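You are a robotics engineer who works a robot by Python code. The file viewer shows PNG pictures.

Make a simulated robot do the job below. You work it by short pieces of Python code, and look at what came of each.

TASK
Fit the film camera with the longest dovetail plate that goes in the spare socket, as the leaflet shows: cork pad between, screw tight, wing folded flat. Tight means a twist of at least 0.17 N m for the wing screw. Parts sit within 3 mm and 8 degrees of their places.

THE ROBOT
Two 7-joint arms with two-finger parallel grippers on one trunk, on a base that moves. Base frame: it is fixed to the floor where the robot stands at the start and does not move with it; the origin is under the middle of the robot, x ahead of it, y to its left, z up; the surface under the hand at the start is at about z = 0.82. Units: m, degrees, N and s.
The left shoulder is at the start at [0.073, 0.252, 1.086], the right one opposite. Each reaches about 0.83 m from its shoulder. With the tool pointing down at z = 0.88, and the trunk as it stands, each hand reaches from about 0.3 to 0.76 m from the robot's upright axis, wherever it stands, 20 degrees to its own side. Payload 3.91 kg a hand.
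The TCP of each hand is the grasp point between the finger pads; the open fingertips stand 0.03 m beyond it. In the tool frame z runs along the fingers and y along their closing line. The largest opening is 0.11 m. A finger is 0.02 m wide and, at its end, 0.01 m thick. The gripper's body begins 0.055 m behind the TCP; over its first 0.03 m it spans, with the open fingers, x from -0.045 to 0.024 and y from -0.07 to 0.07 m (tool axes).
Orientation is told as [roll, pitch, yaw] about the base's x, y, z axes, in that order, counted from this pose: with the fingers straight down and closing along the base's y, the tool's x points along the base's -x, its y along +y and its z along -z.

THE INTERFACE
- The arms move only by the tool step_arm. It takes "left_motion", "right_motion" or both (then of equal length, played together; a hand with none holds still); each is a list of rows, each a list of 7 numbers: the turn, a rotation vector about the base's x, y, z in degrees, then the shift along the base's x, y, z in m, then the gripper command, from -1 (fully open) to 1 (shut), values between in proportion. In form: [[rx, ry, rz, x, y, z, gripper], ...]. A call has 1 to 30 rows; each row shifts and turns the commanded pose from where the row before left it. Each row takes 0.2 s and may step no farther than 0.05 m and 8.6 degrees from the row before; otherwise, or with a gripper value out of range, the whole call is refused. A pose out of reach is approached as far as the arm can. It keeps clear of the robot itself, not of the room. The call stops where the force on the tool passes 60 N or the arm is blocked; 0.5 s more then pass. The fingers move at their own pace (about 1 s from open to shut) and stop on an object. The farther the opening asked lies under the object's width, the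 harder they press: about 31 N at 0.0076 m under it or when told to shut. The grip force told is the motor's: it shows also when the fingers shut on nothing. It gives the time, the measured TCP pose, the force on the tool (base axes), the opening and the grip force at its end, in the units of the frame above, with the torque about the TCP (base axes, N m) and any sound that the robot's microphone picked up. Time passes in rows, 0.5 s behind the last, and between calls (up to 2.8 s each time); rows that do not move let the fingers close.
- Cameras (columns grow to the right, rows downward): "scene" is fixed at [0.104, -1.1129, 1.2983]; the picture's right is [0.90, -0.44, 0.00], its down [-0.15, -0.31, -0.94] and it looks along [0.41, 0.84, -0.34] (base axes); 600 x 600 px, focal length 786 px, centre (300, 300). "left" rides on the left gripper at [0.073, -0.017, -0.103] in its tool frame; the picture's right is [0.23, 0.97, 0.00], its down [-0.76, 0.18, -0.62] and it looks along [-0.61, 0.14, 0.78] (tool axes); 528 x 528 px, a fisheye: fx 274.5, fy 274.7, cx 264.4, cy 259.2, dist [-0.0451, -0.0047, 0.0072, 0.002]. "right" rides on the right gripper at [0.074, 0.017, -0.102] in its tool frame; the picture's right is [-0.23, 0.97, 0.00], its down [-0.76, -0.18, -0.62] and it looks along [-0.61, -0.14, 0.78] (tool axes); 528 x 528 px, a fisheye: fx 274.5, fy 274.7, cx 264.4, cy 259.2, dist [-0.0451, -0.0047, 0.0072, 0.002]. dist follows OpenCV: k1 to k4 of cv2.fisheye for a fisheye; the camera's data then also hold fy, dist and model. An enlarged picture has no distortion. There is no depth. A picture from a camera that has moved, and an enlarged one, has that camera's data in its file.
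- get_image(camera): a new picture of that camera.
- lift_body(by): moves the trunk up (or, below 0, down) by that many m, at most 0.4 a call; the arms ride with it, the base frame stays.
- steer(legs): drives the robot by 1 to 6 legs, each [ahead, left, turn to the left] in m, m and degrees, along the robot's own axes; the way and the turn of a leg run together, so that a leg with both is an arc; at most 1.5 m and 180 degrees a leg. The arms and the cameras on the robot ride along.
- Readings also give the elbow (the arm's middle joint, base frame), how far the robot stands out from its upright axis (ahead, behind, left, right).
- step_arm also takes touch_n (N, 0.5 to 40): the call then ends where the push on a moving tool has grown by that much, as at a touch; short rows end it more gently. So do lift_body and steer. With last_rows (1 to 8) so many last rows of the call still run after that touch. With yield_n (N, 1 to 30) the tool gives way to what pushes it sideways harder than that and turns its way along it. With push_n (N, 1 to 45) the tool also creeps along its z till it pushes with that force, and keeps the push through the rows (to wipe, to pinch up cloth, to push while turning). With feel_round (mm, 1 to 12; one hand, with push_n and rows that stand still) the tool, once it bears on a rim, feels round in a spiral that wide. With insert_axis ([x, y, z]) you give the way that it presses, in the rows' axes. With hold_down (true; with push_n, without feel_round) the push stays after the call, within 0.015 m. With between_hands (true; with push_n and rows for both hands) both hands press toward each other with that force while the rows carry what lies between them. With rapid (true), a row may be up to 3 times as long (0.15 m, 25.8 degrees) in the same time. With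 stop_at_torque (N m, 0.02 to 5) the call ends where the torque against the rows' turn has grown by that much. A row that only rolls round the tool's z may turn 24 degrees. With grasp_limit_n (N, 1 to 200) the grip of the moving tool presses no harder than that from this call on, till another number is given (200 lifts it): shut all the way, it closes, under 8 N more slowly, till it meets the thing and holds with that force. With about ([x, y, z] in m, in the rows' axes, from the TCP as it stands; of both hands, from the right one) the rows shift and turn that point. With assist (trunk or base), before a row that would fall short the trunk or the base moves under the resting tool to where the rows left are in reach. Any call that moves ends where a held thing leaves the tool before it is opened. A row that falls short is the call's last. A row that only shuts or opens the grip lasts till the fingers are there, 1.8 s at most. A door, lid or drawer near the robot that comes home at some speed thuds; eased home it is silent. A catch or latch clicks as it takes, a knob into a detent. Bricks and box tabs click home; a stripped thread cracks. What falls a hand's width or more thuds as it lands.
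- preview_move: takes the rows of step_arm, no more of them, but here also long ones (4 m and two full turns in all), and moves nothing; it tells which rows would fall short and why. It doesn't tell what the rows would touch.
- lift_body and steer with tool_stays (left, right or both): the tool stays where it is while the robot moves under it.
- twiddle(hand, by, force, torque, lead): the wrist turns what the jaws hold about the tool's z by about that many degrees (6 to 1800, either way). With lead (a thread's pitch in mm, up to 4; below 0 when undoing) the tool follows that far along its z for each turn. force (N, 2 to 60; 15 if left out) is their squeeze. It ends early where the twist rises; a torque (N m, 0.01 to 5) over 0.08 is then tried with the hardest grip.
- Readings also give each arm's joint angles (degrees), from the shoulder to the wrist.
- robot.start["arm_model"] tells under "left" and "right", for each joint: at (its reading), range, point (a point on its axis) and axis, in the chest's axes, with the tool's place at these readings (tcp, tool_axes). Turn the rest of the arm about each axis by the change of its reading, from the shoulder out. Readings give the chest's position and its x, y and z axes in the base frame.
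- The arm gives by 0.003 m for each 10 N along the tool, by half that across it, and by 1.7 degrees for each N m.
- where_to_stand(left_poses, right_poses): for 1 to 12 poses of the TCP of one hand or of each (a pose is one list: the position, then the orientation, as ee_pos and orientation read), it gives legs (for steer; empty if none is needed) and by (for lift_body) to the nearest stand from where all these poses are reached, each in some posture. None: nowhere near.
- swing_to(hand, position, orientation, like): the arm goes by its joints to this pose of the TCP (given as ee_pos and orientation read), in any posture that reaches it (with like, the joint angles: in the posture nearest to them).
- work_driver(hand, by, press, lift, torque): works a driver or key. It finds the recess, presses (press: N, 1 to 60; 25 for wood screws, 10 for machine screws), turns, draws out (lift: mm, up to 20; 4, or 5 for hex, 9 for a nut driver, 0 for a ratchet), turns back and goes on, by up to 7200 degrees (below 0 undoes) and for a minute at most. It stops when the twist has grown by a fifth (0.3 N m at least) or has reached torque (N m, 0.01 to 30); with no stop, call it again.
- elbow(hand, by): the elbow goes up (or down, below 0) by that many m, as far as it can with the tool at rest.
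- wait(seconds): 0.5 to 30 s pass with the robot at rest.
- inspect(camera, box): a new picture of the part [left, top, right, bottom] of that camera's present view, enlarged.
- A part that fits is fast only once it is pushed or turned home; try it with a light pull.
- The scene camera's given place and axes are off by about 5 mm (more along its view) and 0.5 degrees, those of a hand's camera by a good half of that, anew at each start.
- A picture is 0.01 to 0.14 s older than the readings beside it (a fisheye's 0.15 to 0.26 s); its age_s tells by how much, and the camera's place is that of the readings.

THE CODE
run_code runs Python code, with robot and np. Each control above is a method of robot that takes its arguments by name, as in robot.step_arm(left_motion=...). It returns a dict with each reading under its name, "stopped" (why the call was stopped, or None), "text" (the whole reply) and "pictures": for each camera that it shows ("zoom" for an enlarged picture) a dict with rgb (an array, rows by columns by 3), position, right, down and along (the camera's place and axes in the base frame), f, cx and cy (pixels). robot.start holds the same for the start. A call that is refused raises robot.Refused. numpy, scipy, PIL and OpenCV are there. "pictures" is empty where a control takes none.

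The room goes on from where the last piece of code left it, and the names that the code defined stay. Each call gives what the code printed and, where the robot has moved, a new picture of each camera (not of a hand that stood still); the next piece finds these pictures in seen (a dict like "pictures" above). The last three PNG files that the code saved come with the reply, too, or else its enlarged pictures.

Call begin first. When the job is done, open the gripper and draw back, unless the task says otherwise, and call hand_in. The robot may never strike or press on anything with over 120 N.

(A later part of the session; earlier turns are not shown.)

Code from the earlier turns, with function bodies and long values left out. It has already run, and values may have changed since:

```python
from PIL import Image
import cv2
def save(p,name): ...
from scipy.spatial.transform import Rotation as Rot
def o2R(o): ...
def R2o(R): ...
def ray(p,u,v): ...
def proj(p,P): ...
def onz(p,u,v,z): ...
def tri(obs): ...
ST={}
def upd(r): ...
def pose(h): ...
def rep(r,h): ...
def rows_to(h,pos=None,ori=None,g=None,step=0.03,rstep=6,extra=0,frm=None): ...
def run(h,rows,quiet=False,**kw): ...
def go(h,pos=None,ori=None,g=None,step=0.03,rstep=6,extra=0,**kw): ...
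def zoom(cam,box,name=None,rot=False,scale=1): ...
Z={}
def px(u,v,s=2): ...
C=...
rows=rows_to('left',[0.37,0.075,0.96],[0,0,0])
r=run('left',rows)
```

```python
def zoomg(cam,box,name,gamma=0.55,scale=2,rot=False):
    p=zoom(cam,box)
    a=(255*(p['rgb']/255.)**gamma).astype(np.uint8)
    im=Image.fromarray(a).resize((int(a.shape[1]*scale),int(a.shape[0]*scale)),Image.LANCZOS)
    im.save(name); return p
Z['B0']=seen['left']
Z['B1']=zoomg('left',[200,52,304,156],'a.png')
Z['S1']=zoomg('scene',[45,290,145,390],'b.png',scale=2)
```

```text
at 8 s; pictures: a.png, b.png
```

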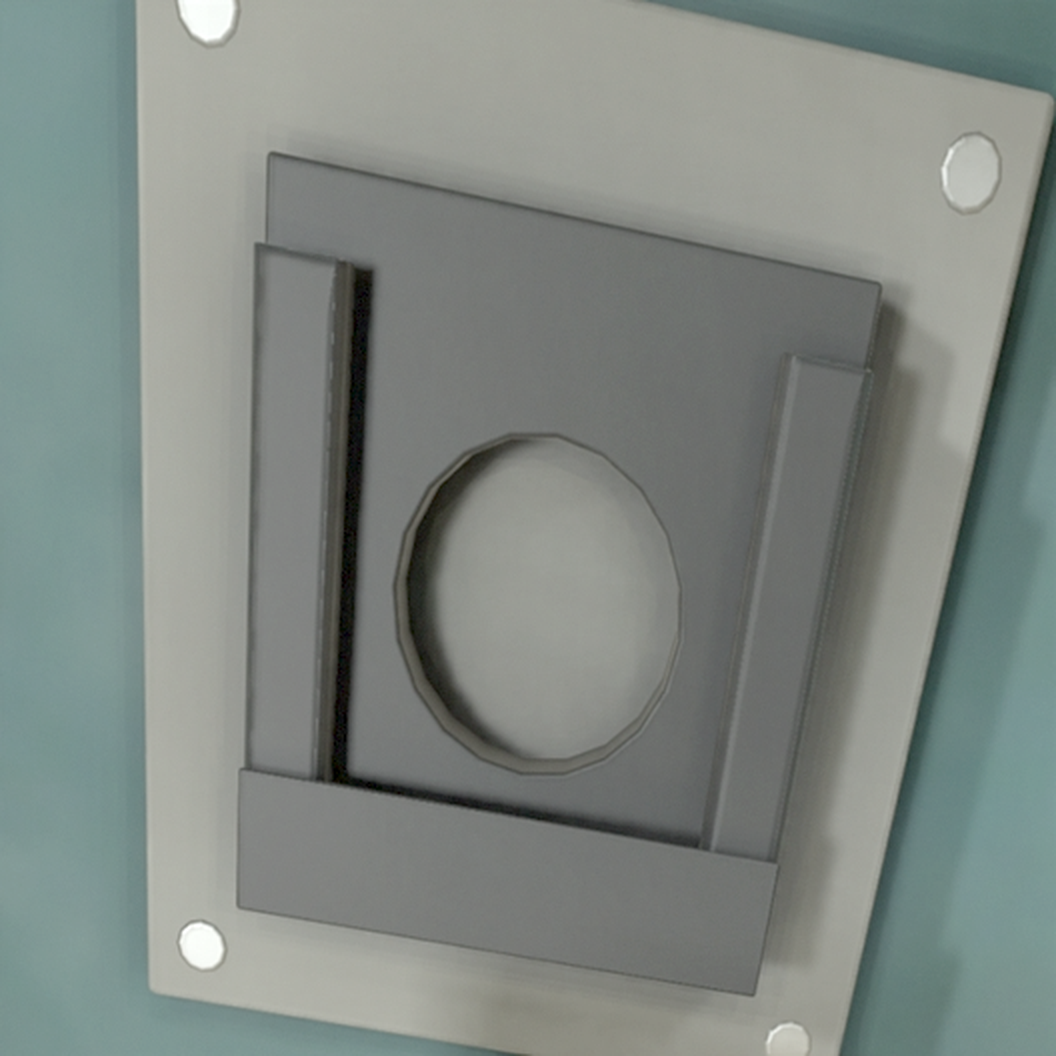

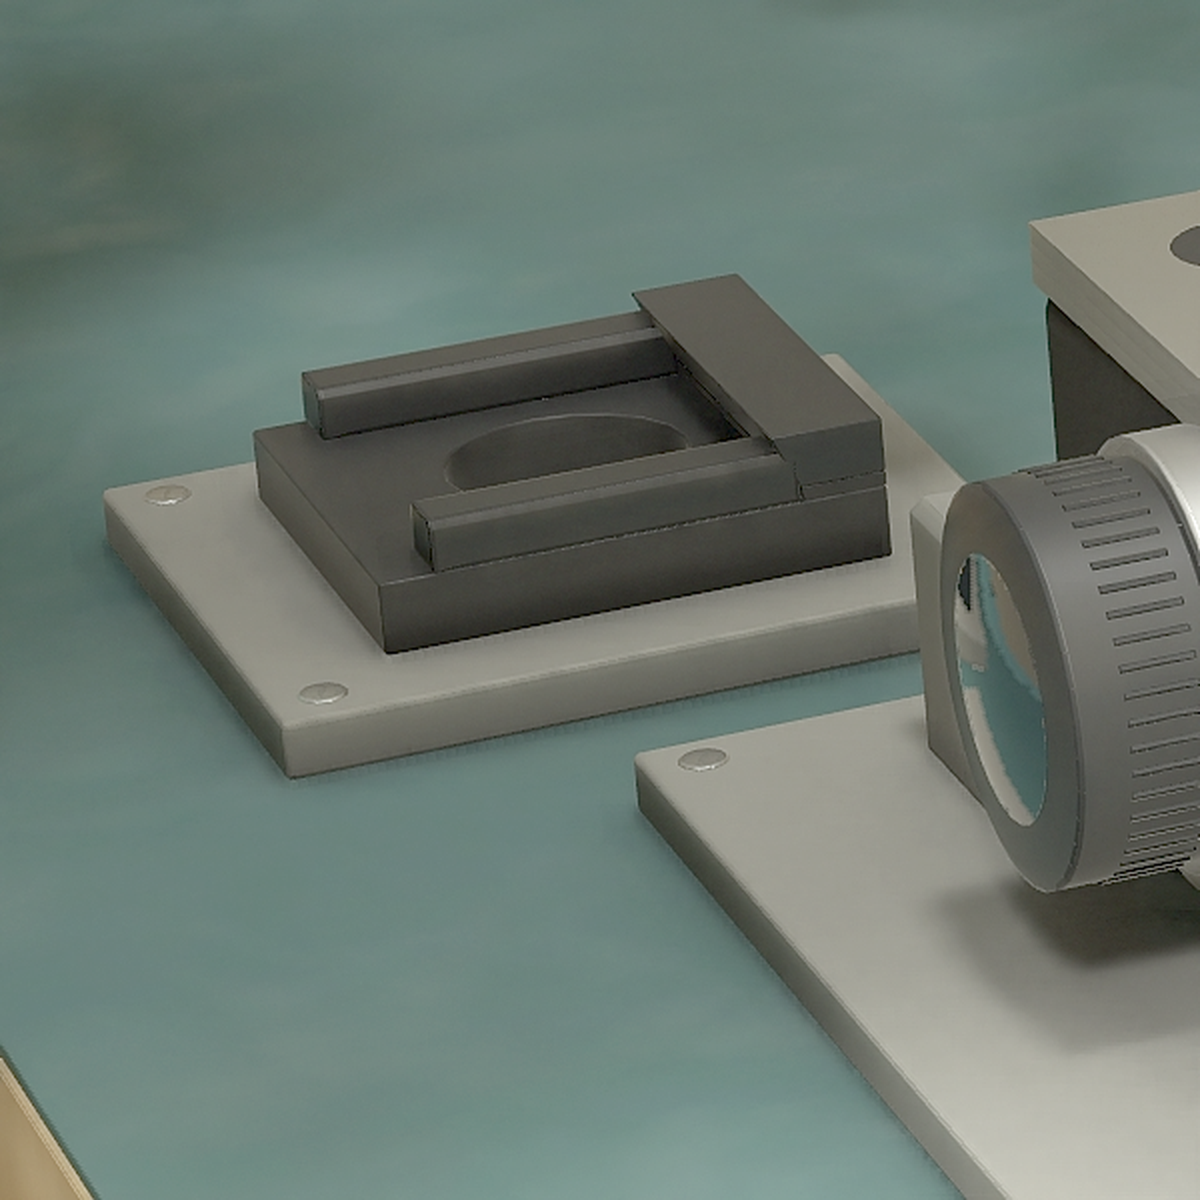

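```python
B,Sg=Z['B1'],Z['S1']
print(tri([(B,*px(270,153)),(Sg,*px(383,586))]))
print(tri([(B,*px(881,284)),(Sg,*px(254,432))]))
print(tri([(B,*px(240,768)),(Sg,*px(773,441))]))
print(tri([(B,*px(778,864)),(Sg,*px(633,293))]))
print(tri([(B,*px(238,907)),(Sg,*px(882,420))]))
print(tri([(B,*px(755,995)),(Sg,*px(737,274))]))
print(tri([(B,*px(970,172)),(Sg,*px(168,494))]))
for z in (0.826,0.829,0.832):
  for a,b in [((352,265),(781,355)),((332,783),(699,847))]:
    A_,B_=onz(B,*px(*a),z),onz(B,*px(*b),z); print(z,A_,B_,np.linalg.norm(A_-B_))
```

```text
(array([0.2857, 0.0226, 0.8323]), [np.float64(0.7399362693524806), np.float64(0.7399362693525339)])
(array([0.2812, 0.0838, 0.8318]), [np.float64(0.9037249314931759), np.float64(0.9037249314932989)])
(array([0.3371, 0.026 , 0.8419]), [np.float64(1.1920939223387734), np.float64(1.1920939223387348)])
(array([0.3328, 0.0872, 0.8418]), [np.float64(1.2160689209177358), np.float64(1.2160689209177236)])
(array([0.3515, 0.0271, 0.842 ]), [np.float64(1.2338063898701026), np.float64(1.233806389870259)])
(array([0.3472, 0.0885, 0.8417]), [np.float64(1.3381406837147534), np.float64(1.3381406837146899)])
(array([0.2704, 0.0908, 0.8223]), [np.float64(0.8313327354266135), np.float64(0.831332735426609)])
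0.826 [0.2928 0.0307 0.826 ] [0.2897 0.0758 0.826 ] 0.0452560798749143
0.826 [0.3406 0.0344 0.826 ] [0.3373 0.0792 0.826 ] 0.044900319080783575
0.829 [0.2929 0.0311 0.829 ] [0.2898 0.0756 0.829 ] 0.044675873722671816
0.829 [0.34   0.0347 0.829 ] [0.3368 0.0789 0.829 ] 0.044324673964363286
0.832 [0.2929 0.0315 0.832 ] [0.2898 0.0754 0.832 ] 0.04409566757042932
0.832 [0.3394 0.0351 0.832 ] [0.3362 0.0787 0.832 ] 0.043749028847942975
at 8 s; pictures: none, as the robot has not moved
```

```python
VIEWS=[]
def zoomat(cam,P,size=100,name=None,full=None,scale=1.5,gamma=1.0):
    if full is None: full=robot.get_image(camera=cam)['pictures'][cam]
    u,v=proj(full,P)[0]; W=full['rgb'].shape[0]
    l=min(max(u-size/2,0),W-size); t=min(max(v-size/2,0),W-size)
    p=zoom(cam,[l,t,l+size,t+size])
    if name: show(p,name,scale,gamma)
    return p
def show(p,name,scale=1.5,gamma=1.0,pts=None,lines=None):
    a=(255*(p['rgb']/255.)**gamma).astype(np.uint8)
    a=cv2.resize(a,None,fx=scale,fy=scale,interpolation=cv2.INTER_CUBIC)
    if pts is not None:
        for u,v in (proj(p,pts)+0.5)*scale-0.5:
            if abs(u)<5000 and abs(v)<5000: cv2.circle(a,(int(round(u*8)),int(round(v*8))),8,(255,0,0),-1,cv2.LINE_AA,3)
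    Image.fromarray(a).save(name)
TG={'cam':[0.38,-0.112,0.89],'p1':[0.512,-0.068,0.845],'p2':[0.508,-0.008,0.845],'p3':[0.504,0.057,0.845],'pad':[0.517,-0.134,0.836],'screw':[0.52,-0.193,0.842],'sock':[0.316,0.056,0.836]}
def view(h,targets):
    r=upd(robot.wait(seconds=0.6))
    full=robot.get_image(camera=h)['pictures'][h]
    V={'hand':h,'full':full,'pos':np.array(ST[h+'_ee_pos']),'ori':np.array(ST[h+'_orientation']),'z':{}}
    for k,s in targets.items():
        V['z'][k]=zoomat(h,TG[k],s,full=full)
    VIEWS.append(V); return V
VIEWS.append({'hand':'left','full':Z['A0'],'z':{'p1':Z['A1'],'p2':Z['A2'],'p3':Z['A3'],'pad':Z['A4']}})
V=view('left',{'sock':110,'cam':130})
r=go('left',[0.43,0.0,0.99],[0,0,0]); V=view('left',{'sock':110,'cam':170,'p1':90,'p2':90,'p3':90})
show(V['z']['cam'],'a.png',2)
```

```text
t 10.0 stop None pos [0.4291, -0.002, 0.9876] ori [0.0, 0.0, 0.0] F [-0.1, 0.1, -0.3] T [-0.04, -0.03, 0.01] open 0.1101 gf 0.0
at 11 s; pictures: scene, left, a.png
```

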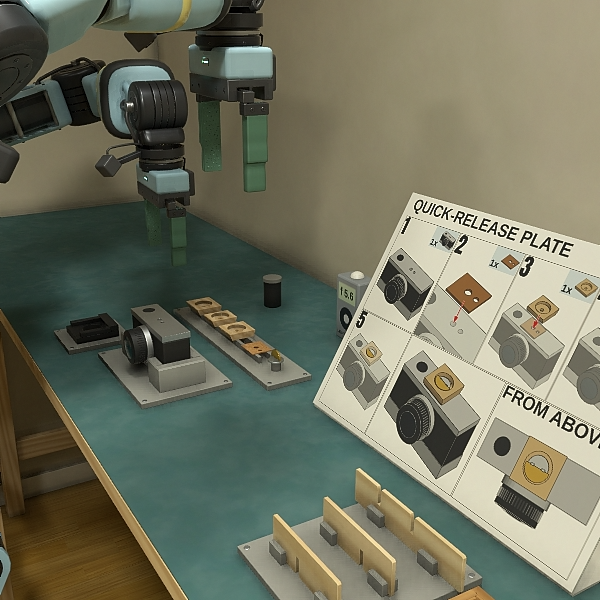

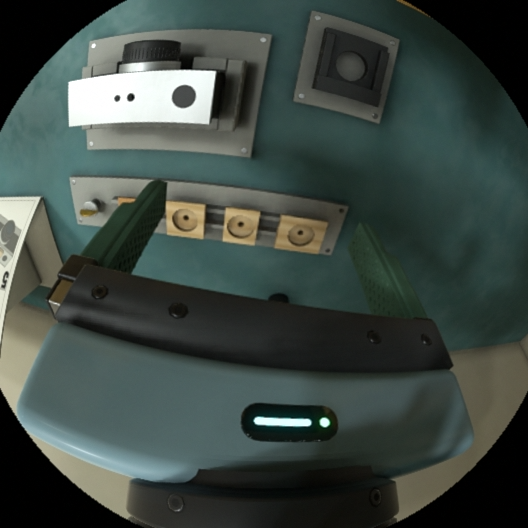

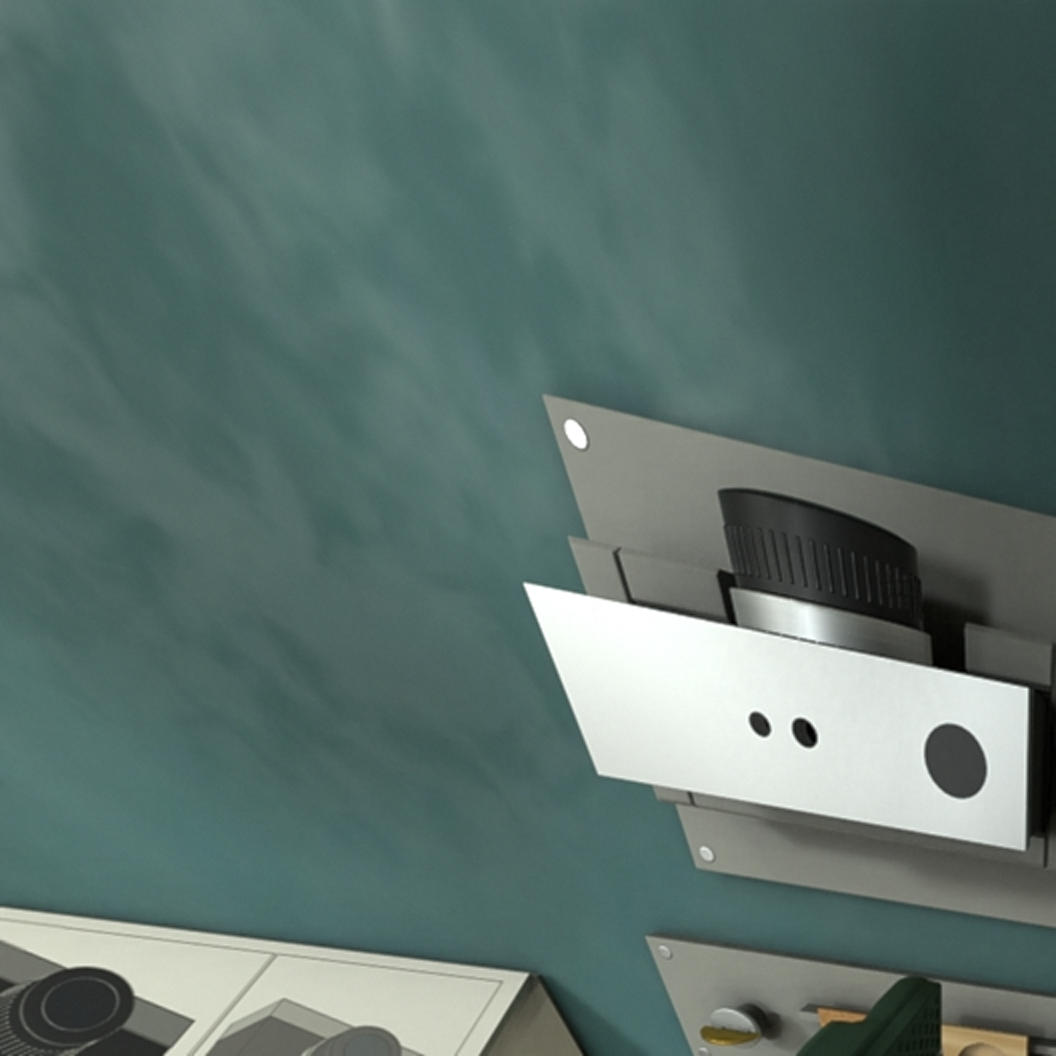

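```python
r=go('left',[0.40,0.22,1.05],[0,0,0])
rows=rows_to('right',[0.45,-0.12,1.02],[0,0,0])
print(robot.preview_move(right_motion=rows)['text'])
r=run('right',rows); print(r['right_joint angles'],r['right_elbow'])
V=view('right',{'cam':140,'p1':90,'pad':90,'screw':90,'p2':90,'sock':90}); print(V['pos'],V['ori'])
for yaw in (94,-86):
    print(robot.preview_move(right_motion=rows_to('right',[0.45,-0.12,1.0],[0,0,yaw]))['text'])
```

```text
t 12.6 stop None pos [0.4004, 0.2179, 1.0505] ori [-0.1, -0.1, -0.2] F [0.0, -0.9, -0.2] T [-0.03, 0.04, -0.02] open 0.1101 gf 0.1
every row is in reach
t 15.2 stop None pos [0.4485, -0.1215, 1.0211] ori [-0.2, 0.1, 0.1] F [-0.4, -1.0, -0.6] T [0.0, 0.02, 0.05] open 0.11 gf 0.1
[-33.2, 146.8, 80.9, 110.0, 112.3, -88.2, 74.4] [0.3391, -0.409, 1.21]
[ 0.4481 -0.1212  1.0206] [-0.2  0.1  0.1]
every row is in reach
every row is in reach
at 16 s; pictures: scene, right, left, 052_zoom.png, 053_zoom.png, 054_zoom.png
```

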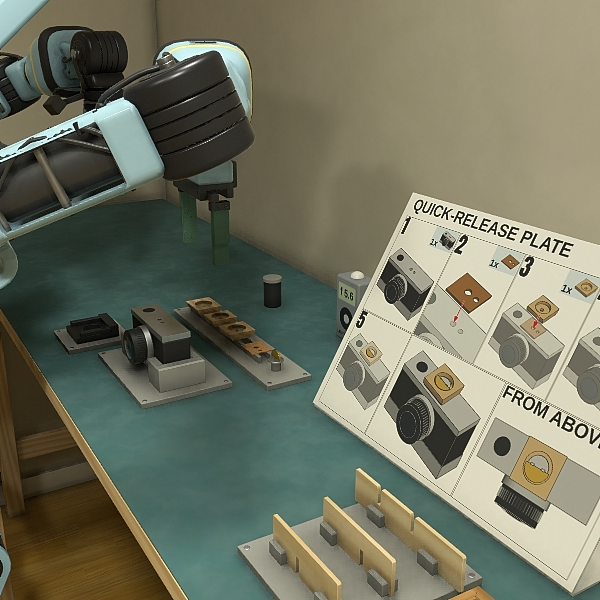

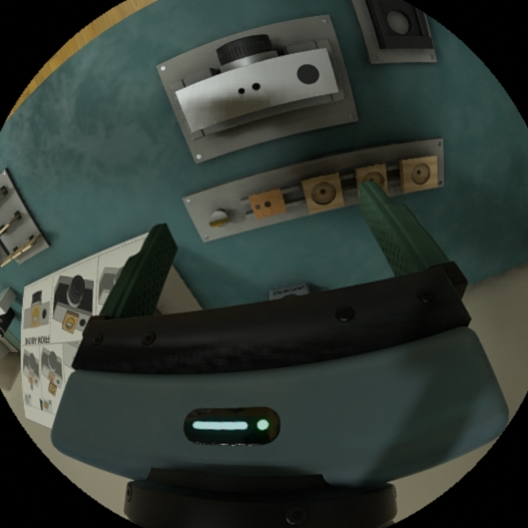

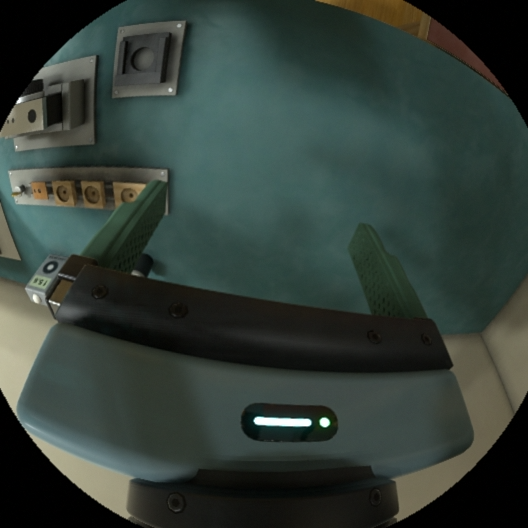

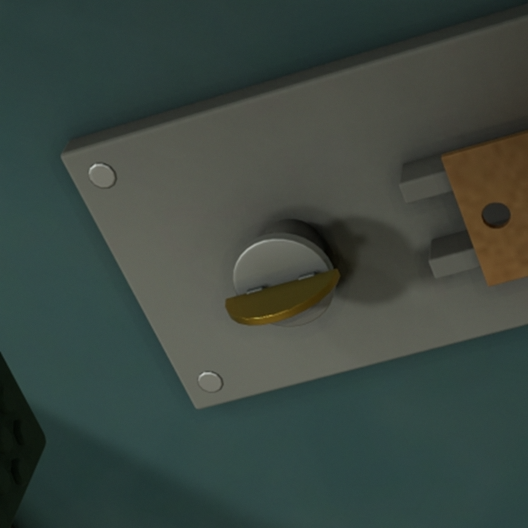

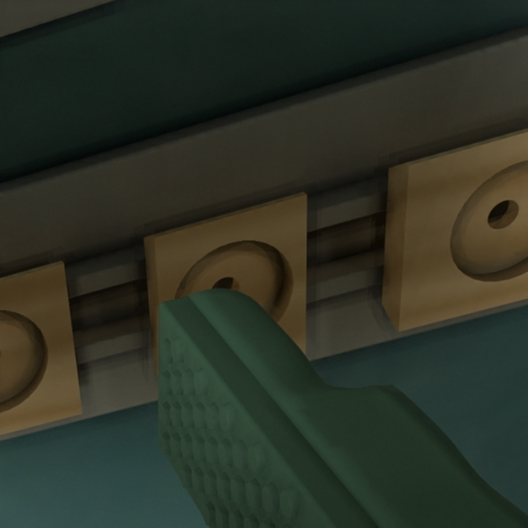

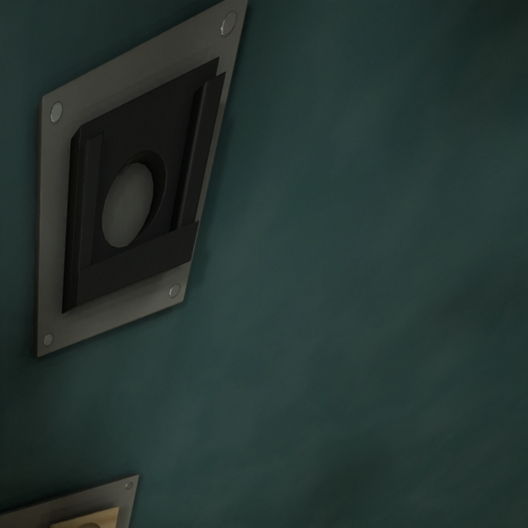

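```python
def blank(): Image.new('RGB',(8,8)).save('a.png')
r=go('right',[0.44,-0.10,1.0],[0,0,94]); print(r['right_joint angles'],r['right_elbow'])
V=view('right',{'cam':160,'p1':90,'pad':90,'screw':90,'p2':90,'p3':90,'sock':90}); print(V['pos'],V['ori'])
r=go('right',[0.515,-0.13,0.95],[0,0,94]); print(r['right_joint angles'],r['right_elbow'])
V=view('right',{'cam':160,'p1':100,'pad':90,'screw':90,'p2':90,'p3':90}); print(V['pos'],V['ori'])
show(V['z']['screw'],'a.png',1.5,0.7);show(V['z']['pad'],'b.png',1.5,0.7);show(V['z']['p1'],'c.png',1.5,0.7)
```

```text
t 17.3 stop None pos [0.4469, -0.1191, 1.0124] ori [-0.2, 0.0, 32.0] F [-0.2, -0.8, -0.9] T [0.0, 0.02, 0.02] open 0.11 gf 0.1
[-42.9, 146.6, 90.2, 110.6, 106.3, -93.9, 45.9] [0.3549, -0.4078, 1.1733]
[ 0.4469 -0.119   1.0127] [-0.2  0.  31.9]
t 18.7 stop None pos [0.4648, -0.1209, 0.9999] ori [0.0, 0.0, 45.8] F [0.1, 0.7, 0.1] T [-0.01, -0.01, -0.01] open 0.11 gf 0.1
[-44.5, 146.8, 89.2, 108.1, 104.2, -93.2, 29.4] [0.3554, -0.4077, 1.1638]
[ 0.4647 -0.1211  0.9998] [-0.1  0.  45.7]
at 19 s; pictures: scene, right, a.png, b.png, c.png
```

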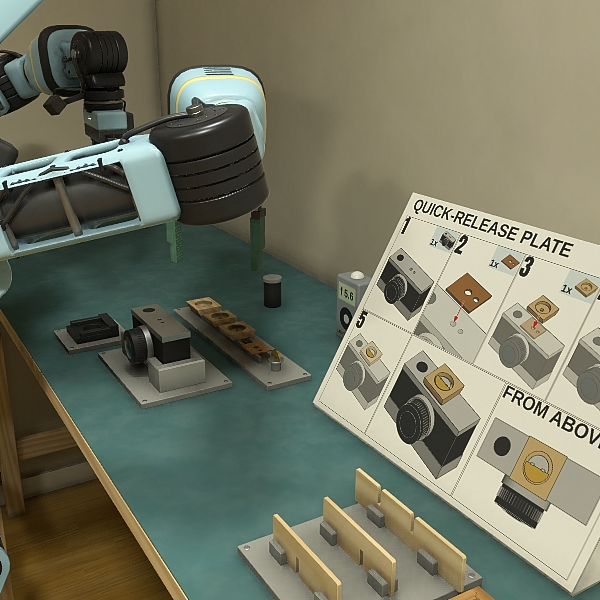

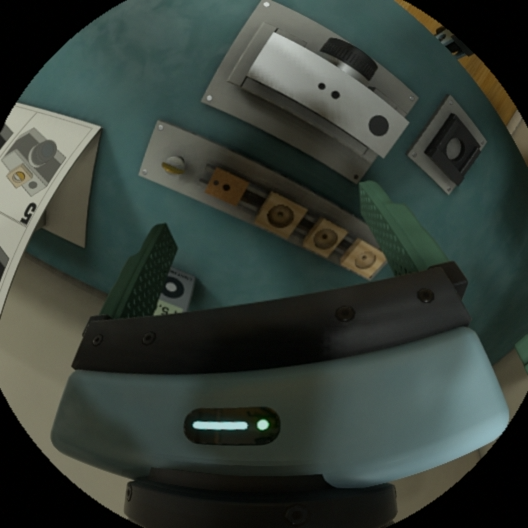

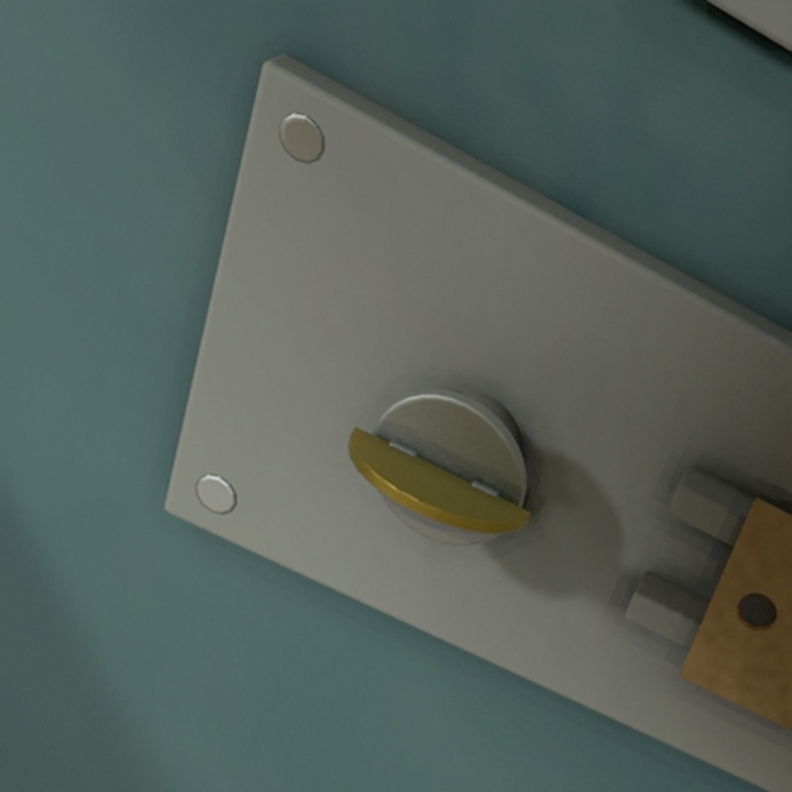

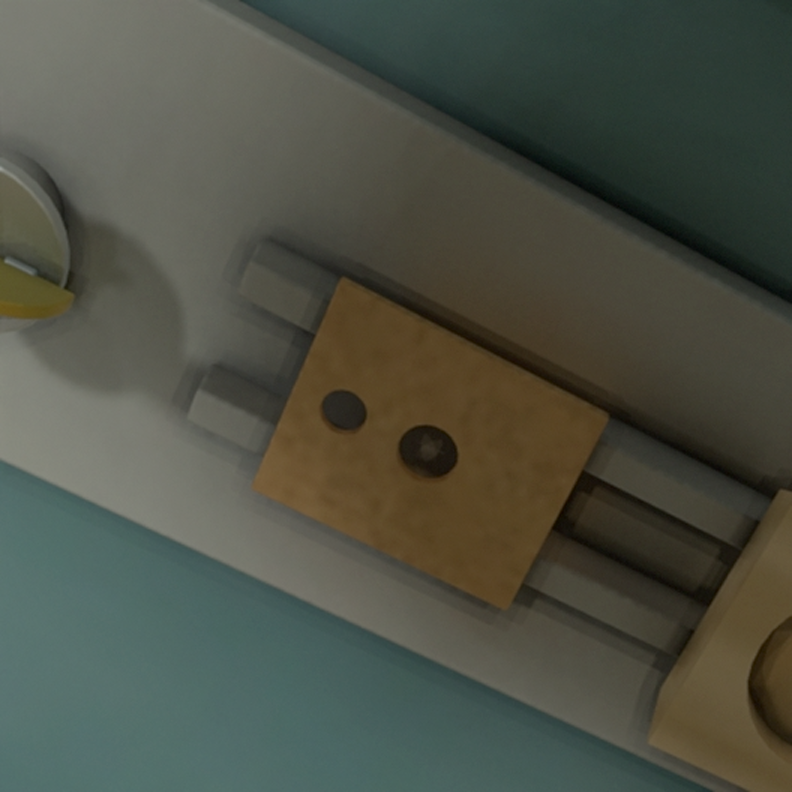

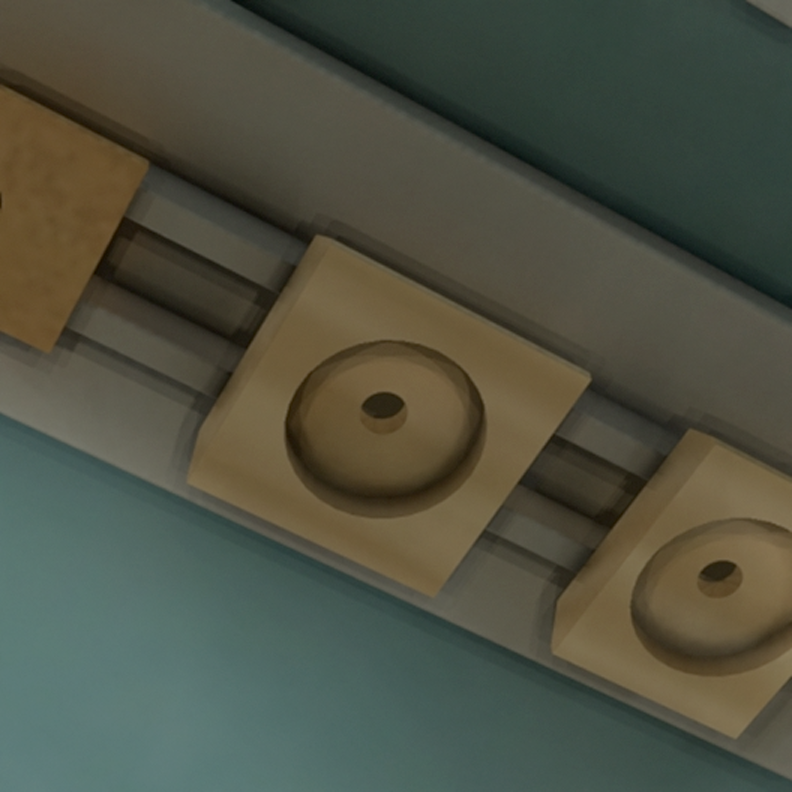

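```python
print(r['text']); print(robot.preview_move(right_motion=rows_to('right',[0.515,-0.13,0.95],[0,0,94]))['text'])
```

```text
time: 18.7
left_ee_pos: [0.4008, 0.2175, 1.0504]
left_orientation: [0.0, -0.1, -0.1]
left_force: [-0.6, -0.2, -0.4]
left_ft_torque: [-0.03, -0.02, 0.0]
left_opening: 0.1101
left_grasp_force: 0.0
left_joint angles: [142.2, 52.2, -86.6, 122.2, -67.6, 99.9, -107.6]
left_elbow: [0.2848, 0.4964, 1.1779]
right_ee_pos: [0.4648, -0.1209, 0.9999]
right_orientation: [0.0, 0.0, 45.8]
right_force: [0.1, 0.7, 0.1]
right_ft_torque: [-0.01, -0.01, -0.01]
right_opening: 0.11
right_grasp_force: 0.1
right_joint angles: [-44.5, 146.8, 89.2, 108.1, 104.2, -93.2, 29.4]
right_elbow: [0.3554, -0.4077, 1.1638]
right hand out of reach, approached as far as the arm can: row 3 (row 3: joint 2 at its end (1 is at the shoulder); short by 0.004 m and 3.0 degrees)
right joints allow a turn about the tool's z of: [140.0, -200.0]
trunk travel left (down, up): [-0.354, 0.16]
robot x, y, heading: [0.0006, 0.0013, -0.1]
stands out: [0.522, 0.305, 0.562, 0.47]
chest position: [0.0561, -0.0006, 1.1001]
chest axes: [[0.8619, 0.0, -0.5071], [0.0, 1.0, 0.0], [0.5071, 0.0, 0.8619]]
right hand would fall short: row 6, 8 (row 6: joint 2 at its end (1 is at the shoulder); short by 0.008 m and 6.0 degrees; another posture of the arm reaches the last pose; with assist the robot looks for a place from which the rows are in reach)
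at 19 s; pictures: scene
```

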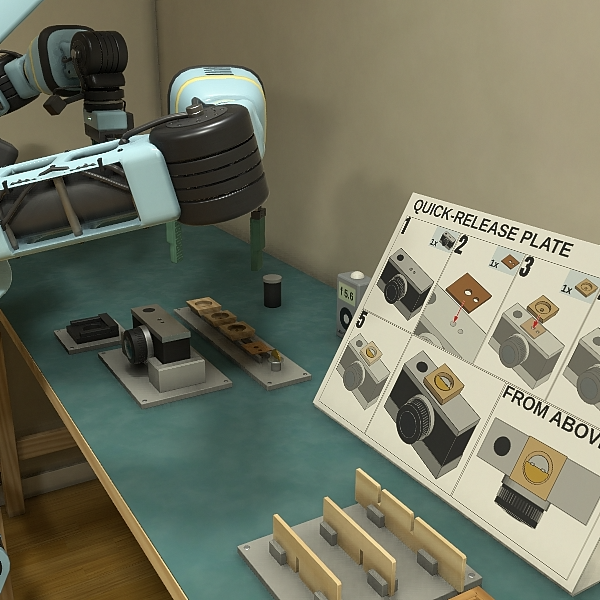

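```python
def rep(r,h):
    print('t',r.get('time'),'stop',r.get('stopped'),'pos',r[h+'_ee_pos'],'ori',r[h+'_orientation'],'F',r[h+'_force'],'T',r[h+'_ft_torque'],'open',r[h+'_opening'],'gf',r[h+'_grasp_force'])
    std=('time','left_','right_','trunk travel','robot x','stands out','chest ')
    for l in r['text'].split('\n'):
        if l.strip() and not l.startswith(std): print('   >>',l)
AM=robot.start['arm_model']
def fk(h,q):
    m=AM[h]; R=np.eye(3); t=np.zeros(3); pts=[]
    for i in range(7):
        p=np.array(m['point'][i]); a=np.array(m['axis'][i]); a=a/np.linalg.norm(a)
        pts.append(R@p+t)
        Ri=Rot.from_rotvec(a*np.radians(q[i]-m['at'][i])).as_matrix()
        t=R@(p-Ri@p)+t; R=R@Ri
    pts.append(R@np.array(m['tcp'])+t)
    Cp=np.array(ST['chest position']); Ca=np.array(ST['chest axes']).T
    return np.array(pts)@Ca.T+Cp, Ca@R@np.array(m['tool_axes']).T
P,R=fk('right',ST['right_joint angles']); print(P,R2o(R))
from scipy.optimize import least_squares
def ik(h,pos,ori,q0,w=1e-4):
    rg=np.array(AM[h]['range']); Rt=o2R(ori)
    def f(q):
        P,R=fk(h,q); return np.r_[P[-1]-pos,0.2*Rot.from_matrix(R@Rt.T).as_rotvec(),w*np.radians(q-q0)*10]
    s=least_squares(f,np.clip(q0,rg[:,0]+1,rg[:,1]-1),bounds=(rg[:,0],rg[:,1]))
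    return s.x,np.linalg.norm(s.fun[:6])
for pos in ([0.52,-0.19,0.88],[0.38,-0.11,0.93],[0.512,-0.068,0.87]):
  for yaw in (4,94):
    for q0 in ([135,33,-90,108,104,-93,29],[135,33,-90,108,-76,93,-150],[135,33,-90,108,-76,93,150]):
        q,e=ik('right',np.array(pos),[0,0,yaw],np.array(q0,float)); print(pos,yaw,q.round(0),round(e,4),fk('right',q)[0][3])
```

```text
[[ 0.0732 -0.1826  1.0901]
 [ 0.0732 -0.2526  1.0901]
 [ 0.1539 -0.3073  1.1117]
 [ 0.3582 -0.4097  1.1661]
 [ 0.4112 -0.3227  1.1789]
 [ 0.4645 -0.121   1.1904]
 [ 0.4645 -0.121   1.1354]
 [ 0.4647 -0.1212  1.0004]] [-0.094   0.0135 45.6984]
[0.52, -0.19, 0.88] 4 [124.  40. -99. 102.  92. -83.  57.] 0.0 [ 0.3472 -0.4434  1.1047]
[0.52, -0.19, 0.88] 4 [ 124.   40.  -99.  102.  -88.   83. -123.] 0.0 [ 0.3472 -0.4433  1.1047]
[0.52, -0.19, 0.88] 4 [ 149.   27. -147.   85.  -27.   55.  172.] 0.1123 [ 0.3528 -0.3883  1.213 ]
[0.52, -0.19, 0.88] 94 [124.  40. -98. 102.  91. -84. -33.] 0.0 [ 0.3471 -0.4436  1.1024]
[0.52, -0.19, 0.88] 94 [ 159.   22. -147.  120.  -99.   40. -172.] 0.0809 [ 0.3362 -0.3607  1.2656]
[0.52, -0.19, 0.88] 94 [124.  40. -98. 102. -88.  84. 147.] 0.0 [ 0.3472 -0.4434  1.1038]
[0.38, -0.11, 0.93] 4 [131.  35. -96. 127.  98. -85.  88.] 0.0 [ 0.3593 -0.4171  1.1426]
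[0.38, -0.11, 0.93] 4 [131.  35. -96. 127. -82.  85. -92.] 0.0 [ 0.3593 -0.4171  1.1425]
[0.38, -0.11, 0.93] 4 [ 150.   30. -115.  127.  106.  -68.   84.] 0.0 [ 0.3419 -0.3974  1.226 ]
[0.38, -0.11, 0.93] 94 [128.  35. -92. 127.  96. -88.  -2.] 0.0 [ 0.3612 -0.418   1.1277]
[0.38, -0.11, 0.93] 94 [ 115.   32.  -78.  130.  -90.  102. -172.] 0.0234 [ 0.3709 -0.4027  1.0679]
[0.38, -0.11, 0.93] 94 [ 156.   27. -122.  127.  -71.   62.  172.] 0.0 [ 0.3326 -0.3832  1.2554]
[0.512, -0.068, 0.87] 4 [123.  22. -99.  95.  92. -82.  69.] 0.0 [ 0.3928 -0.3498  1.1005]
[0.512, -0.068, 0.87] 4 [ 123.   22.  -99.   95.  -88.   82. -111.] 0.0 [ 0.3928 -0.3497  1.1005]
[0.512, -0.068, 0.87] 4 [ 149.   13. -147.   89.  -11.   41.  172.] 0.1228 [ 0.3735 -0.3096  1.2252]
[0.512, -0.068, 0.87] 94 [123.  22. -98.  95.  91. -83. -21.] 0.0 [ 0.3927 -0.3501  1.0979]
[0.512, -0.068, 0.87] 94 [ 148.   13. -130.  110.  -90.   51. -172.] 0.0656 [ 0.3742 -0.3051  1.2254]
[0.512, -0.068, 0.87] 94 [123.  22. -98.  95. -88.  82. 159.] 0.0 [ 0.3928 -0.3498  1.0995]
at 19 s; pictures: none, as the robot has not moved
```

```python
r=go('right',[0.42,-0.25,1.17],[0,0,20]); print(r['right_joint angles'],r['right_elbow'])
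r=go('right',[0.33,-0.50,1.22],[0,0,0]); print(r['right_joint angles'],r['right_elbow'])
q=np.array(r['right_joint angles'])
q2=q.copy(); q2[0]+=180; q2[1]=180-q[1]; q2[2]-=180
qn,e=ik('right',np.array([0.33,-0.50,1.22]),[0,0,0],q2); print(q2,qn,e)
for s in np.linspace(0,1,9):
    P,R=fk('right',q+(qn-q)*s); print(P[3],P[5],P[7],R[:,2])
```

```text
t 21.5 stop None pos [0.415, -0.2519, 1.1695] ori [0.3, -0.1, 20.4] F [-0.3, -0.8, 0.0] T [-0.01, 0.02, -0.03] open 0.11 gf 0.1
   >> right joints allow a turn about the tool's z of: [150.0, -210.0]
[-11.4, 130.7, 77.3, 105.2, 126.7, -104.9, 37.0] [0.2356, -0.4879, 1.2615]
t 23.8 stop None pos [0.3327, -0.5001, 1.2171] ori [0.4, 0.0, -0.2] F [0.0, 0.2, 0.5] T [-0.01, -0.02, 0.01] open 0.11 gf 0.0
   >> right joints allow a turn about the tool's z of: [180.0, -180.0]
[44.6, 122.2, 12.6, 94.1, 126.5, -112.2, 11.2] [0.0579, -0.5301, 1.2726]
[ 224.6   57.8 -167.4   94.1  126.5 -112.2   11.2] [ 170.       85.0964  -90.6305  104.5575  110.2292 -115.       27.8325] 0.09100122387278649
[ 0.0574 -0.5308  1.2756] [ 0.3344 -0.5017  1.4086] [ 0.3345 -0.5004  1.2185] [ 0.0006  0.0066 -1.    ]
[ 0.0232 -0.5478  1.2395] [ 0.2914 -0.5494  1.3922] [ 0.3045 -0.5345  1.2031] [ 0.0687  0.0781 -0.9946]
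[ 0.0062 -0.5619  1.1984] [ 0.2647 -0.5837  1.3655] [ 0.2888 -0.5543  1.1793] [ 0.1266  0.1548 -0.9798]
[ 0.0062 -0.5728  1.159 ] [ 0.2561 -0.6029  1.3375] [ 0.2887 -0.5602  1.1552] [ 0.1711  0.2246 -0.9593]
[ 0.0204 -0.5806  1.1275] [ 0.2629 -0.6067  1.3166] [ 0.3012 -0.5543  1.138 ] [ 0.2015  0.2758 -0.9399]
[ 0.0441 -0.5851  1.1083] [ 0.2787 -0.5961  1.3085] [ 0.321  -0.5393  1.1322] [ 0.2224  0.2989 -0.928 ]
[ 0.0713 -0.5866  1.1038] [ 0.2959 -0.5737  1.315 ] [ 0.3419 -0.5191  1.1389] [ 0.2421  0.2872 -0.9268]
[ 0.0957 -0.5854  1.1136] [ 0.3074 -0.5428  1.3341] [ 0.3587 -0.4975  1.1568] [ 0.2697  0.2383 -0.933 ]
[ 0.1118 -0.5817  1.1353] [ 0.3086 -0.5077  1.3612] [ 0.3677 -0.4784  1.1829] [ 0.3107  0.154  -0.9379]
at 24 s; pictures: scene, right
```

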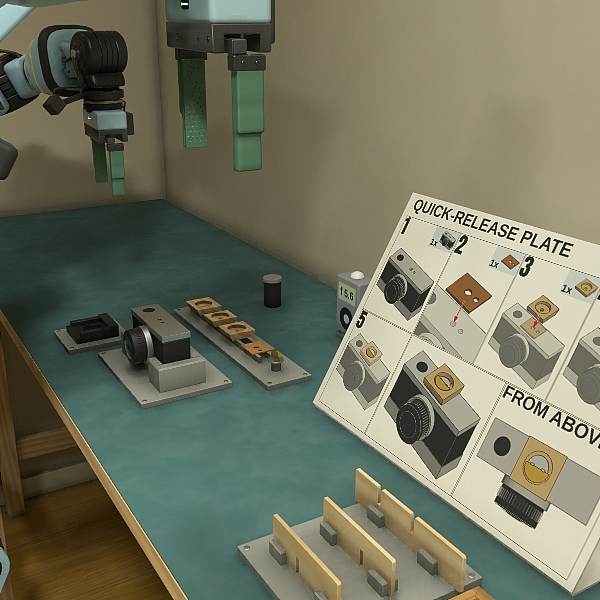

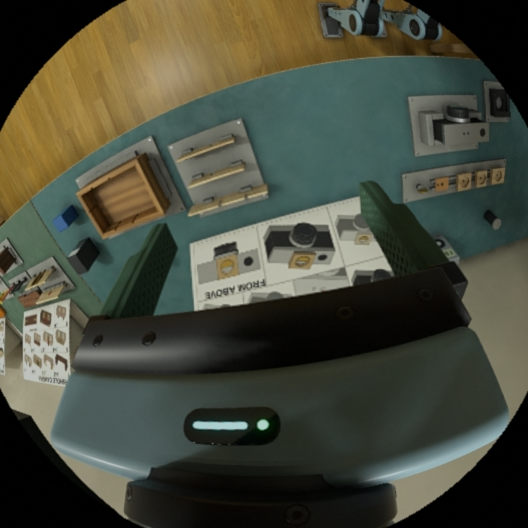

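```python
tp=np.array([0.38,-0.22,1.08])
qn,e=ik('right',tp,[0,0,0],np.array([140,50,-85,120,110,-100,70.])); print(qn,e)
for s in np.linspace(0,1,11):
    P,R=fk('right',q+(qn-q)*s); print(P[3],P[5],P[7],R[:,2])
```

```text
[ 144.4091   52.6383  -82.5843  123.5511  117.3607 -103.2355   75.1143] 9.481434113617105e-07
[ 0.0574 -0.5308  1.2756] [ 0.3344 -0.5017  1.4086] [ 0.3345 -0.5004  1.2185] [ 0.0006  0.0066 -1.    ]
[ 0.0424 -0.553   1.2342] [ 0.3188 -0.5388  1.3708] [ 0.323  -0.5171  1.1821] [ 0.0223  0.114  -0.9932]
[ 0.0416 -0.5698  1.1916] [ 0.3173 -0.558   1.3299] [ 0.3237 -0.5169  1.1445] [ 0.0335  0.2162 -0.9758]
[ 0.0545 -0.5806  1.1523] [ 0.3287 -0.5584  1.2923] [ 0.3344 -0.5008  1.1113] [ 0.0302  0.3032 -0.9525]
[ 0.0794 -0.5855  1.1204] [ 0.3491 -0.5404  1.2636] [ 0.3514 -0.4709  1.0867] [ 0.012   0.3658 -0.9306]
[ 0.1134 -0.5844  1.0991] [ 0.3729 -0.506   1.2466] [ 0.3697 -0.4306  1.0722] [-0.0169  0.3965 -0.9179]
[ 0.1525 -0.5774  1.0908] [ 0.3939 -0.4581  1.2416] [ 0.3848 -0.3839  1.0669] [-0.0482  0.3904 -0.9194]
[ 0.1926 -0.5649  1.0964] [ 0.4069 -0.4009  1.2462] [ 0.3934 -0.3352  1.0683] [-0.0711  0.3453 -0.9358]
[ 0.2294 -0.5473  1.1154] [ 0.4088 -0.339   1.2557] [ 0.3946 -0.2891  1.0729] [-0.0749  0.2621 -0.9621]
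[ 0.259  -0.5252  1.1463] [ 0.3991 -0.2772  1.2651] [ 0.3893 -0.2496  1.0774] [-0.0519  0.1448 -0.9881]
[ 0.2783 -0.4991  1.1863] [ 0.38 -0.22  1.27] [ 0.38 -0.22  1.08] [ 0.  0. -1.]
at 24 s; pictures: none, as the robot has not moved
```

```python
r=upd(robot.swing_to(hand='right',position=tp.tolist(),orientation=[0,0,0],like=qn.tolist())); rep(r,'right'); print(r['right_joint angles'],r['right_elbow'])
r=go('right',[0.44,-0.10,1.0],[0,0,94]); print(r['right_joint angles'],r['right_elbow'])
V=view('right',{'cam':160,'p1':90,'pad':90,'screw':90,'p2':90,'p3':90,'sock':90}); print(V['pos'],V['ori'])
blank()
```

```text
t 28.0 stop None pos [0.3798, -0.2195, 1.0795] ori [0.0, -0.1, -0.2] F [0.2, 0.2, 0.3] T [0.0, -0.01, 0.01] open 0.11 gf 0.0
[140.5, 52.3, -78.6, 123.5, 116.1, -105.2, 76.2] [0.2809, -0.4981, 1.1731]
t 31.7 stop None pos [0.4389, -0.099, 0.9989] ori [0.0, 0.0, 94.1] F [0.5, -0.2, -0.3] T [0.0, 0.01, 0.03] open 0.11 gf 0.1
   >> right joints allow a turn about the tool's z of: [200.0, -160.0]
[128.3, 30.5, -80.3, 111.8, 101.0, -100.0, -11.3] [0.371, -0.3949, 1.1289]
[ 0.439  -0.099   0.9989] [ 0.   0.  94.1]
at 32 s; pictures: scene, right, a.png
```

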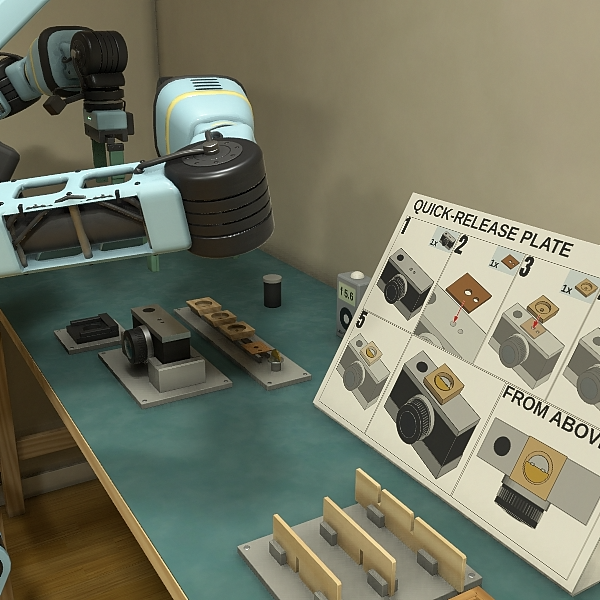

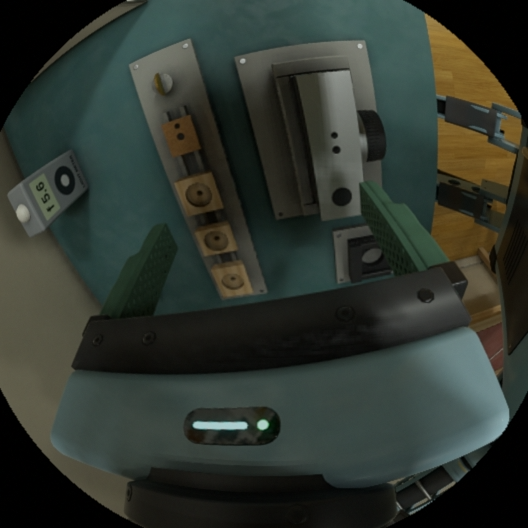

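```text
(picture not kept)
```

```python
allT={'cam':150,'p1':100,'pad':90,'screw':90,'p2':90,'p3':90}
for pos,ori in [([0.385,-0.09,0.975],[0,0,94]),([0.515,-0.11,0.95],[0,0,94]),([0.53,-0.11,0.95],[0,0,4]),([0.43,-0.11,0.975],[0,0,4]),([0.45,-0.14,1.0],[0,0,-60])]:
    r=go('right',pos,ori)
    V=view('right',allT); print(V['pos'],V['ori'],ST['right_joint angles'])
ims=[cv2.resize(V['full']['rgb'],(400,400)) for V in VIEWS[-6:]]
Image.fromarray(np.vstack([np.hstack(ims[:3]),np.hstack(ims[3:])])).save('a.png')
```

```text
t 33.1 stop None pos [0.3876, -0.0908, 0.9759] ori [-0.1, 0.0, 94.1] F [-0.2, -0.2, 0.0] T [-0.02, -0.01, -0.01] open 0.11 gf 0.0
   >> right joints allow a turn about the tool's z of: [190.0, -170.0]
[ 0.3876 -0.0907  0.9757] [ 0.   0.  94.1] [126.3, 30.8, -81.4, 122.6, 100.2, -96.9, -1.4]
t 35.1 stop None pos [0.514, -0.1091, 0.9523] ori [0.0, -0.2, 94.2] F [-0.1, -0.4, -0.4] T [0.04, -0.01, -0.01] open 0.11 gf 0.0
   >> right joints allow a turn about the tool's z of: [200.0, -140.0]
[ 0.5139 -0.109   0.952 ] [-0.1  0.  94.1] [123.9, 28.7, -84.7, 97.9, 93.5, -96.3, -24.7]
t 39.2 stop None pos [0.5311, -0.115, 0.9492] ori [0.1, 0.3, 4.0] F [-0.2, 0.5, 0.7] T [-0.02, 0.05, -0.06] open 0.11 gf 0.1
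   >> right joints allow a turn about the tool's z of: [110.0, -230.0]
[ 0.531  -0.1149  0.949 ] [0.1 0.3 4.1] [125.4, 27.9, -87.2, 93.8, 94.7, -94.7, 62.1]
t 41.0 stop None pos [0.4292, -0.1068, 0.9743] ori [0.0, 0.0, 3.9] F [0.3, -0.2, -0.3] T [-0.01, -0.01, -0.03] open 0.11 gf 0.0
   >> right joints allow a turn about the tool's z of: [90.0, -250.0]
[ 0.4293 -0.107   0.9739] [ 0.  -0.1  3.9] [128.7, 32.7, -84.3, 115.7, 100.1, -96.0, 79.8]
t 44.2 stop None pos [0.4508, -0.1413, 1.0017] ori [-0.2, -0.1, -60.2] F [0.3, -0.1, 0.4] T [-0.02, 0.04, -0.02] open 0.11 gf 0.1
   >> right joints allow a turn about the tool's z of: [40.0, -310.0]
[ 0.4505 -0.1413  1.0014] [ -0.2  -0.1 -60.1] [131.2, 37.2, -85.3, 112.4, 102.5, -97.1, 136.4]
at 45 s; pictures: scene, right, a.png
```

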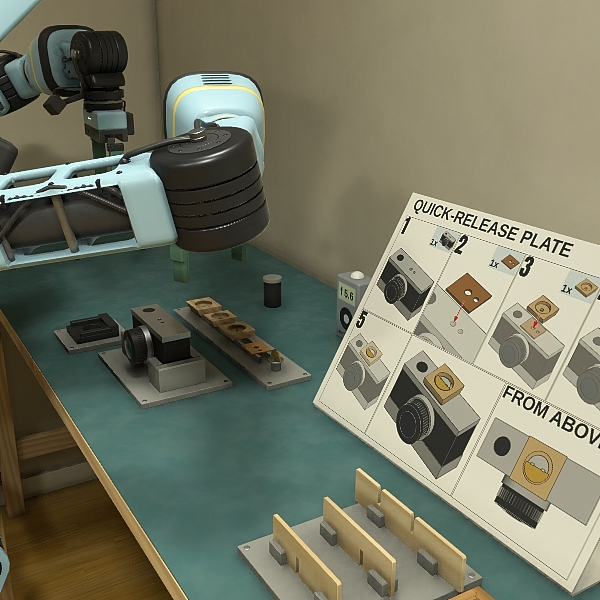

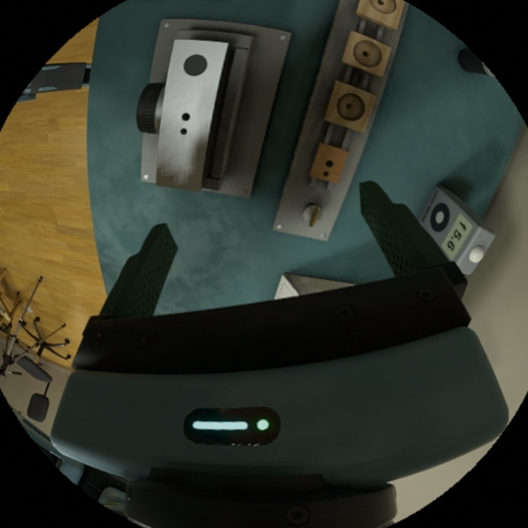

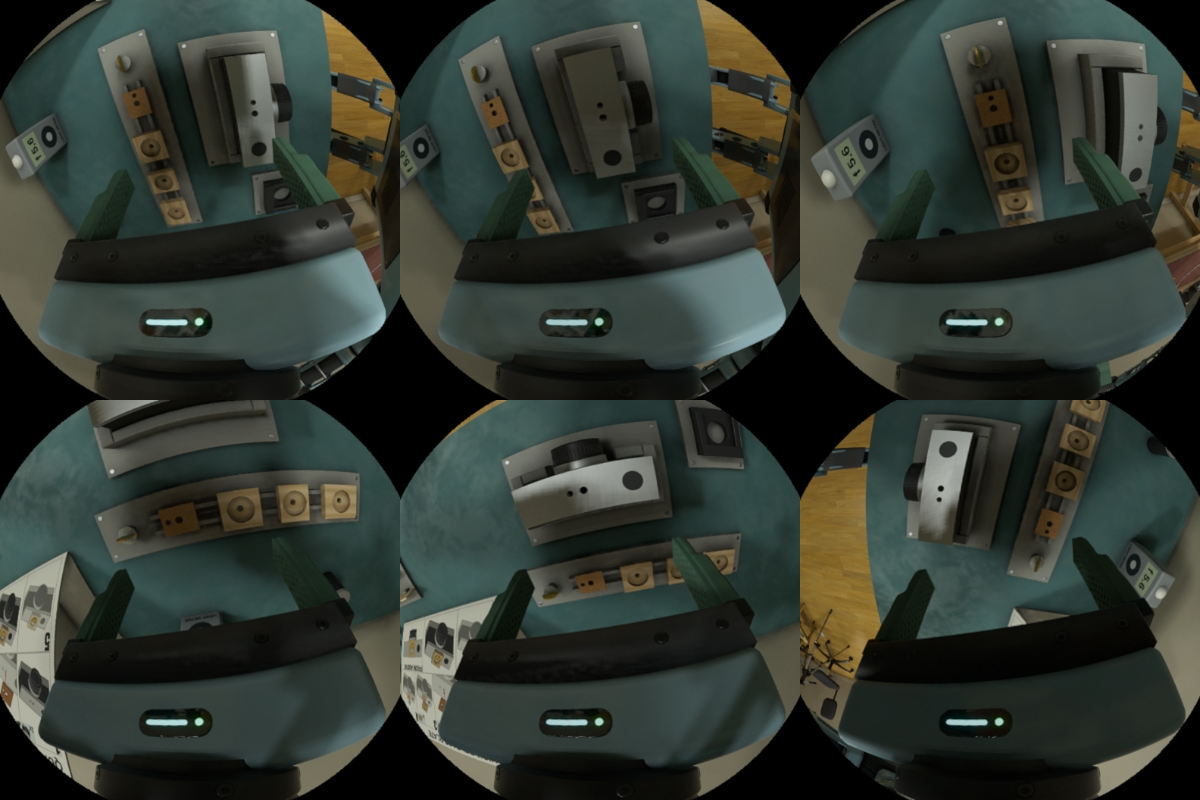

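```python
def ortho(p,c,hx,hy,res=1e-4,yaw=0):
    # image rows: -x (up = +x), cols: -y (right = -y)
    nx=int(2*hx/res)+1; ny=int(2*hy/res)+1
    X,Y=np.meshgrid(np.linspace(hx,-hx,nx),np.linspace(hy,-hy,ny),indexing='ij')
    cs,sn=np.cos(np.radians(yaw)),np.sin(np.radians(yaw))
    P=np.c_[c[0]+cs*X.ravel()-sn*Y.ravel(),c[1]+sn*X.ravel()+cs*Y.ravel(),np.full(X.size,c[2])]
    uv=proj(p,P).astype(np.float32)
    return cv2.remap(p['rgb'],uv[:,0].reshape(nx,ny),uv[:,1].reshape(nx,ny),cv2.INTER_CUBIC)
def gam(a,g=0.65): return (255*(a/255.)**g).astype(np.uint8)
print(len(VIEWS))
V=VIEWS[-2]
Image.fromarray(gam(ortho(V['z']['cam'],[0.38,-0.112,0.89],0.03,0.07,1.25e-4,4))).save('a.png')
V=VIEWS[-3]
Image.fromarray(gam(np.hstack([ortho(V['z']['p1'],[0.512,-0.068,0.845],0.03,0.03,1.25e-4,4),ortho(V['z']['pad'],[0.517,-0.134,0.836],0.03,0.03,1.25e-4,4),ortho(V['z']['screw'],[0.52,-0.193,0.842],0.03,0.03,1.25e-4,4)]))).save('b.png')
```

```text
12
at 45 s; pictures: a.png, b.png
```

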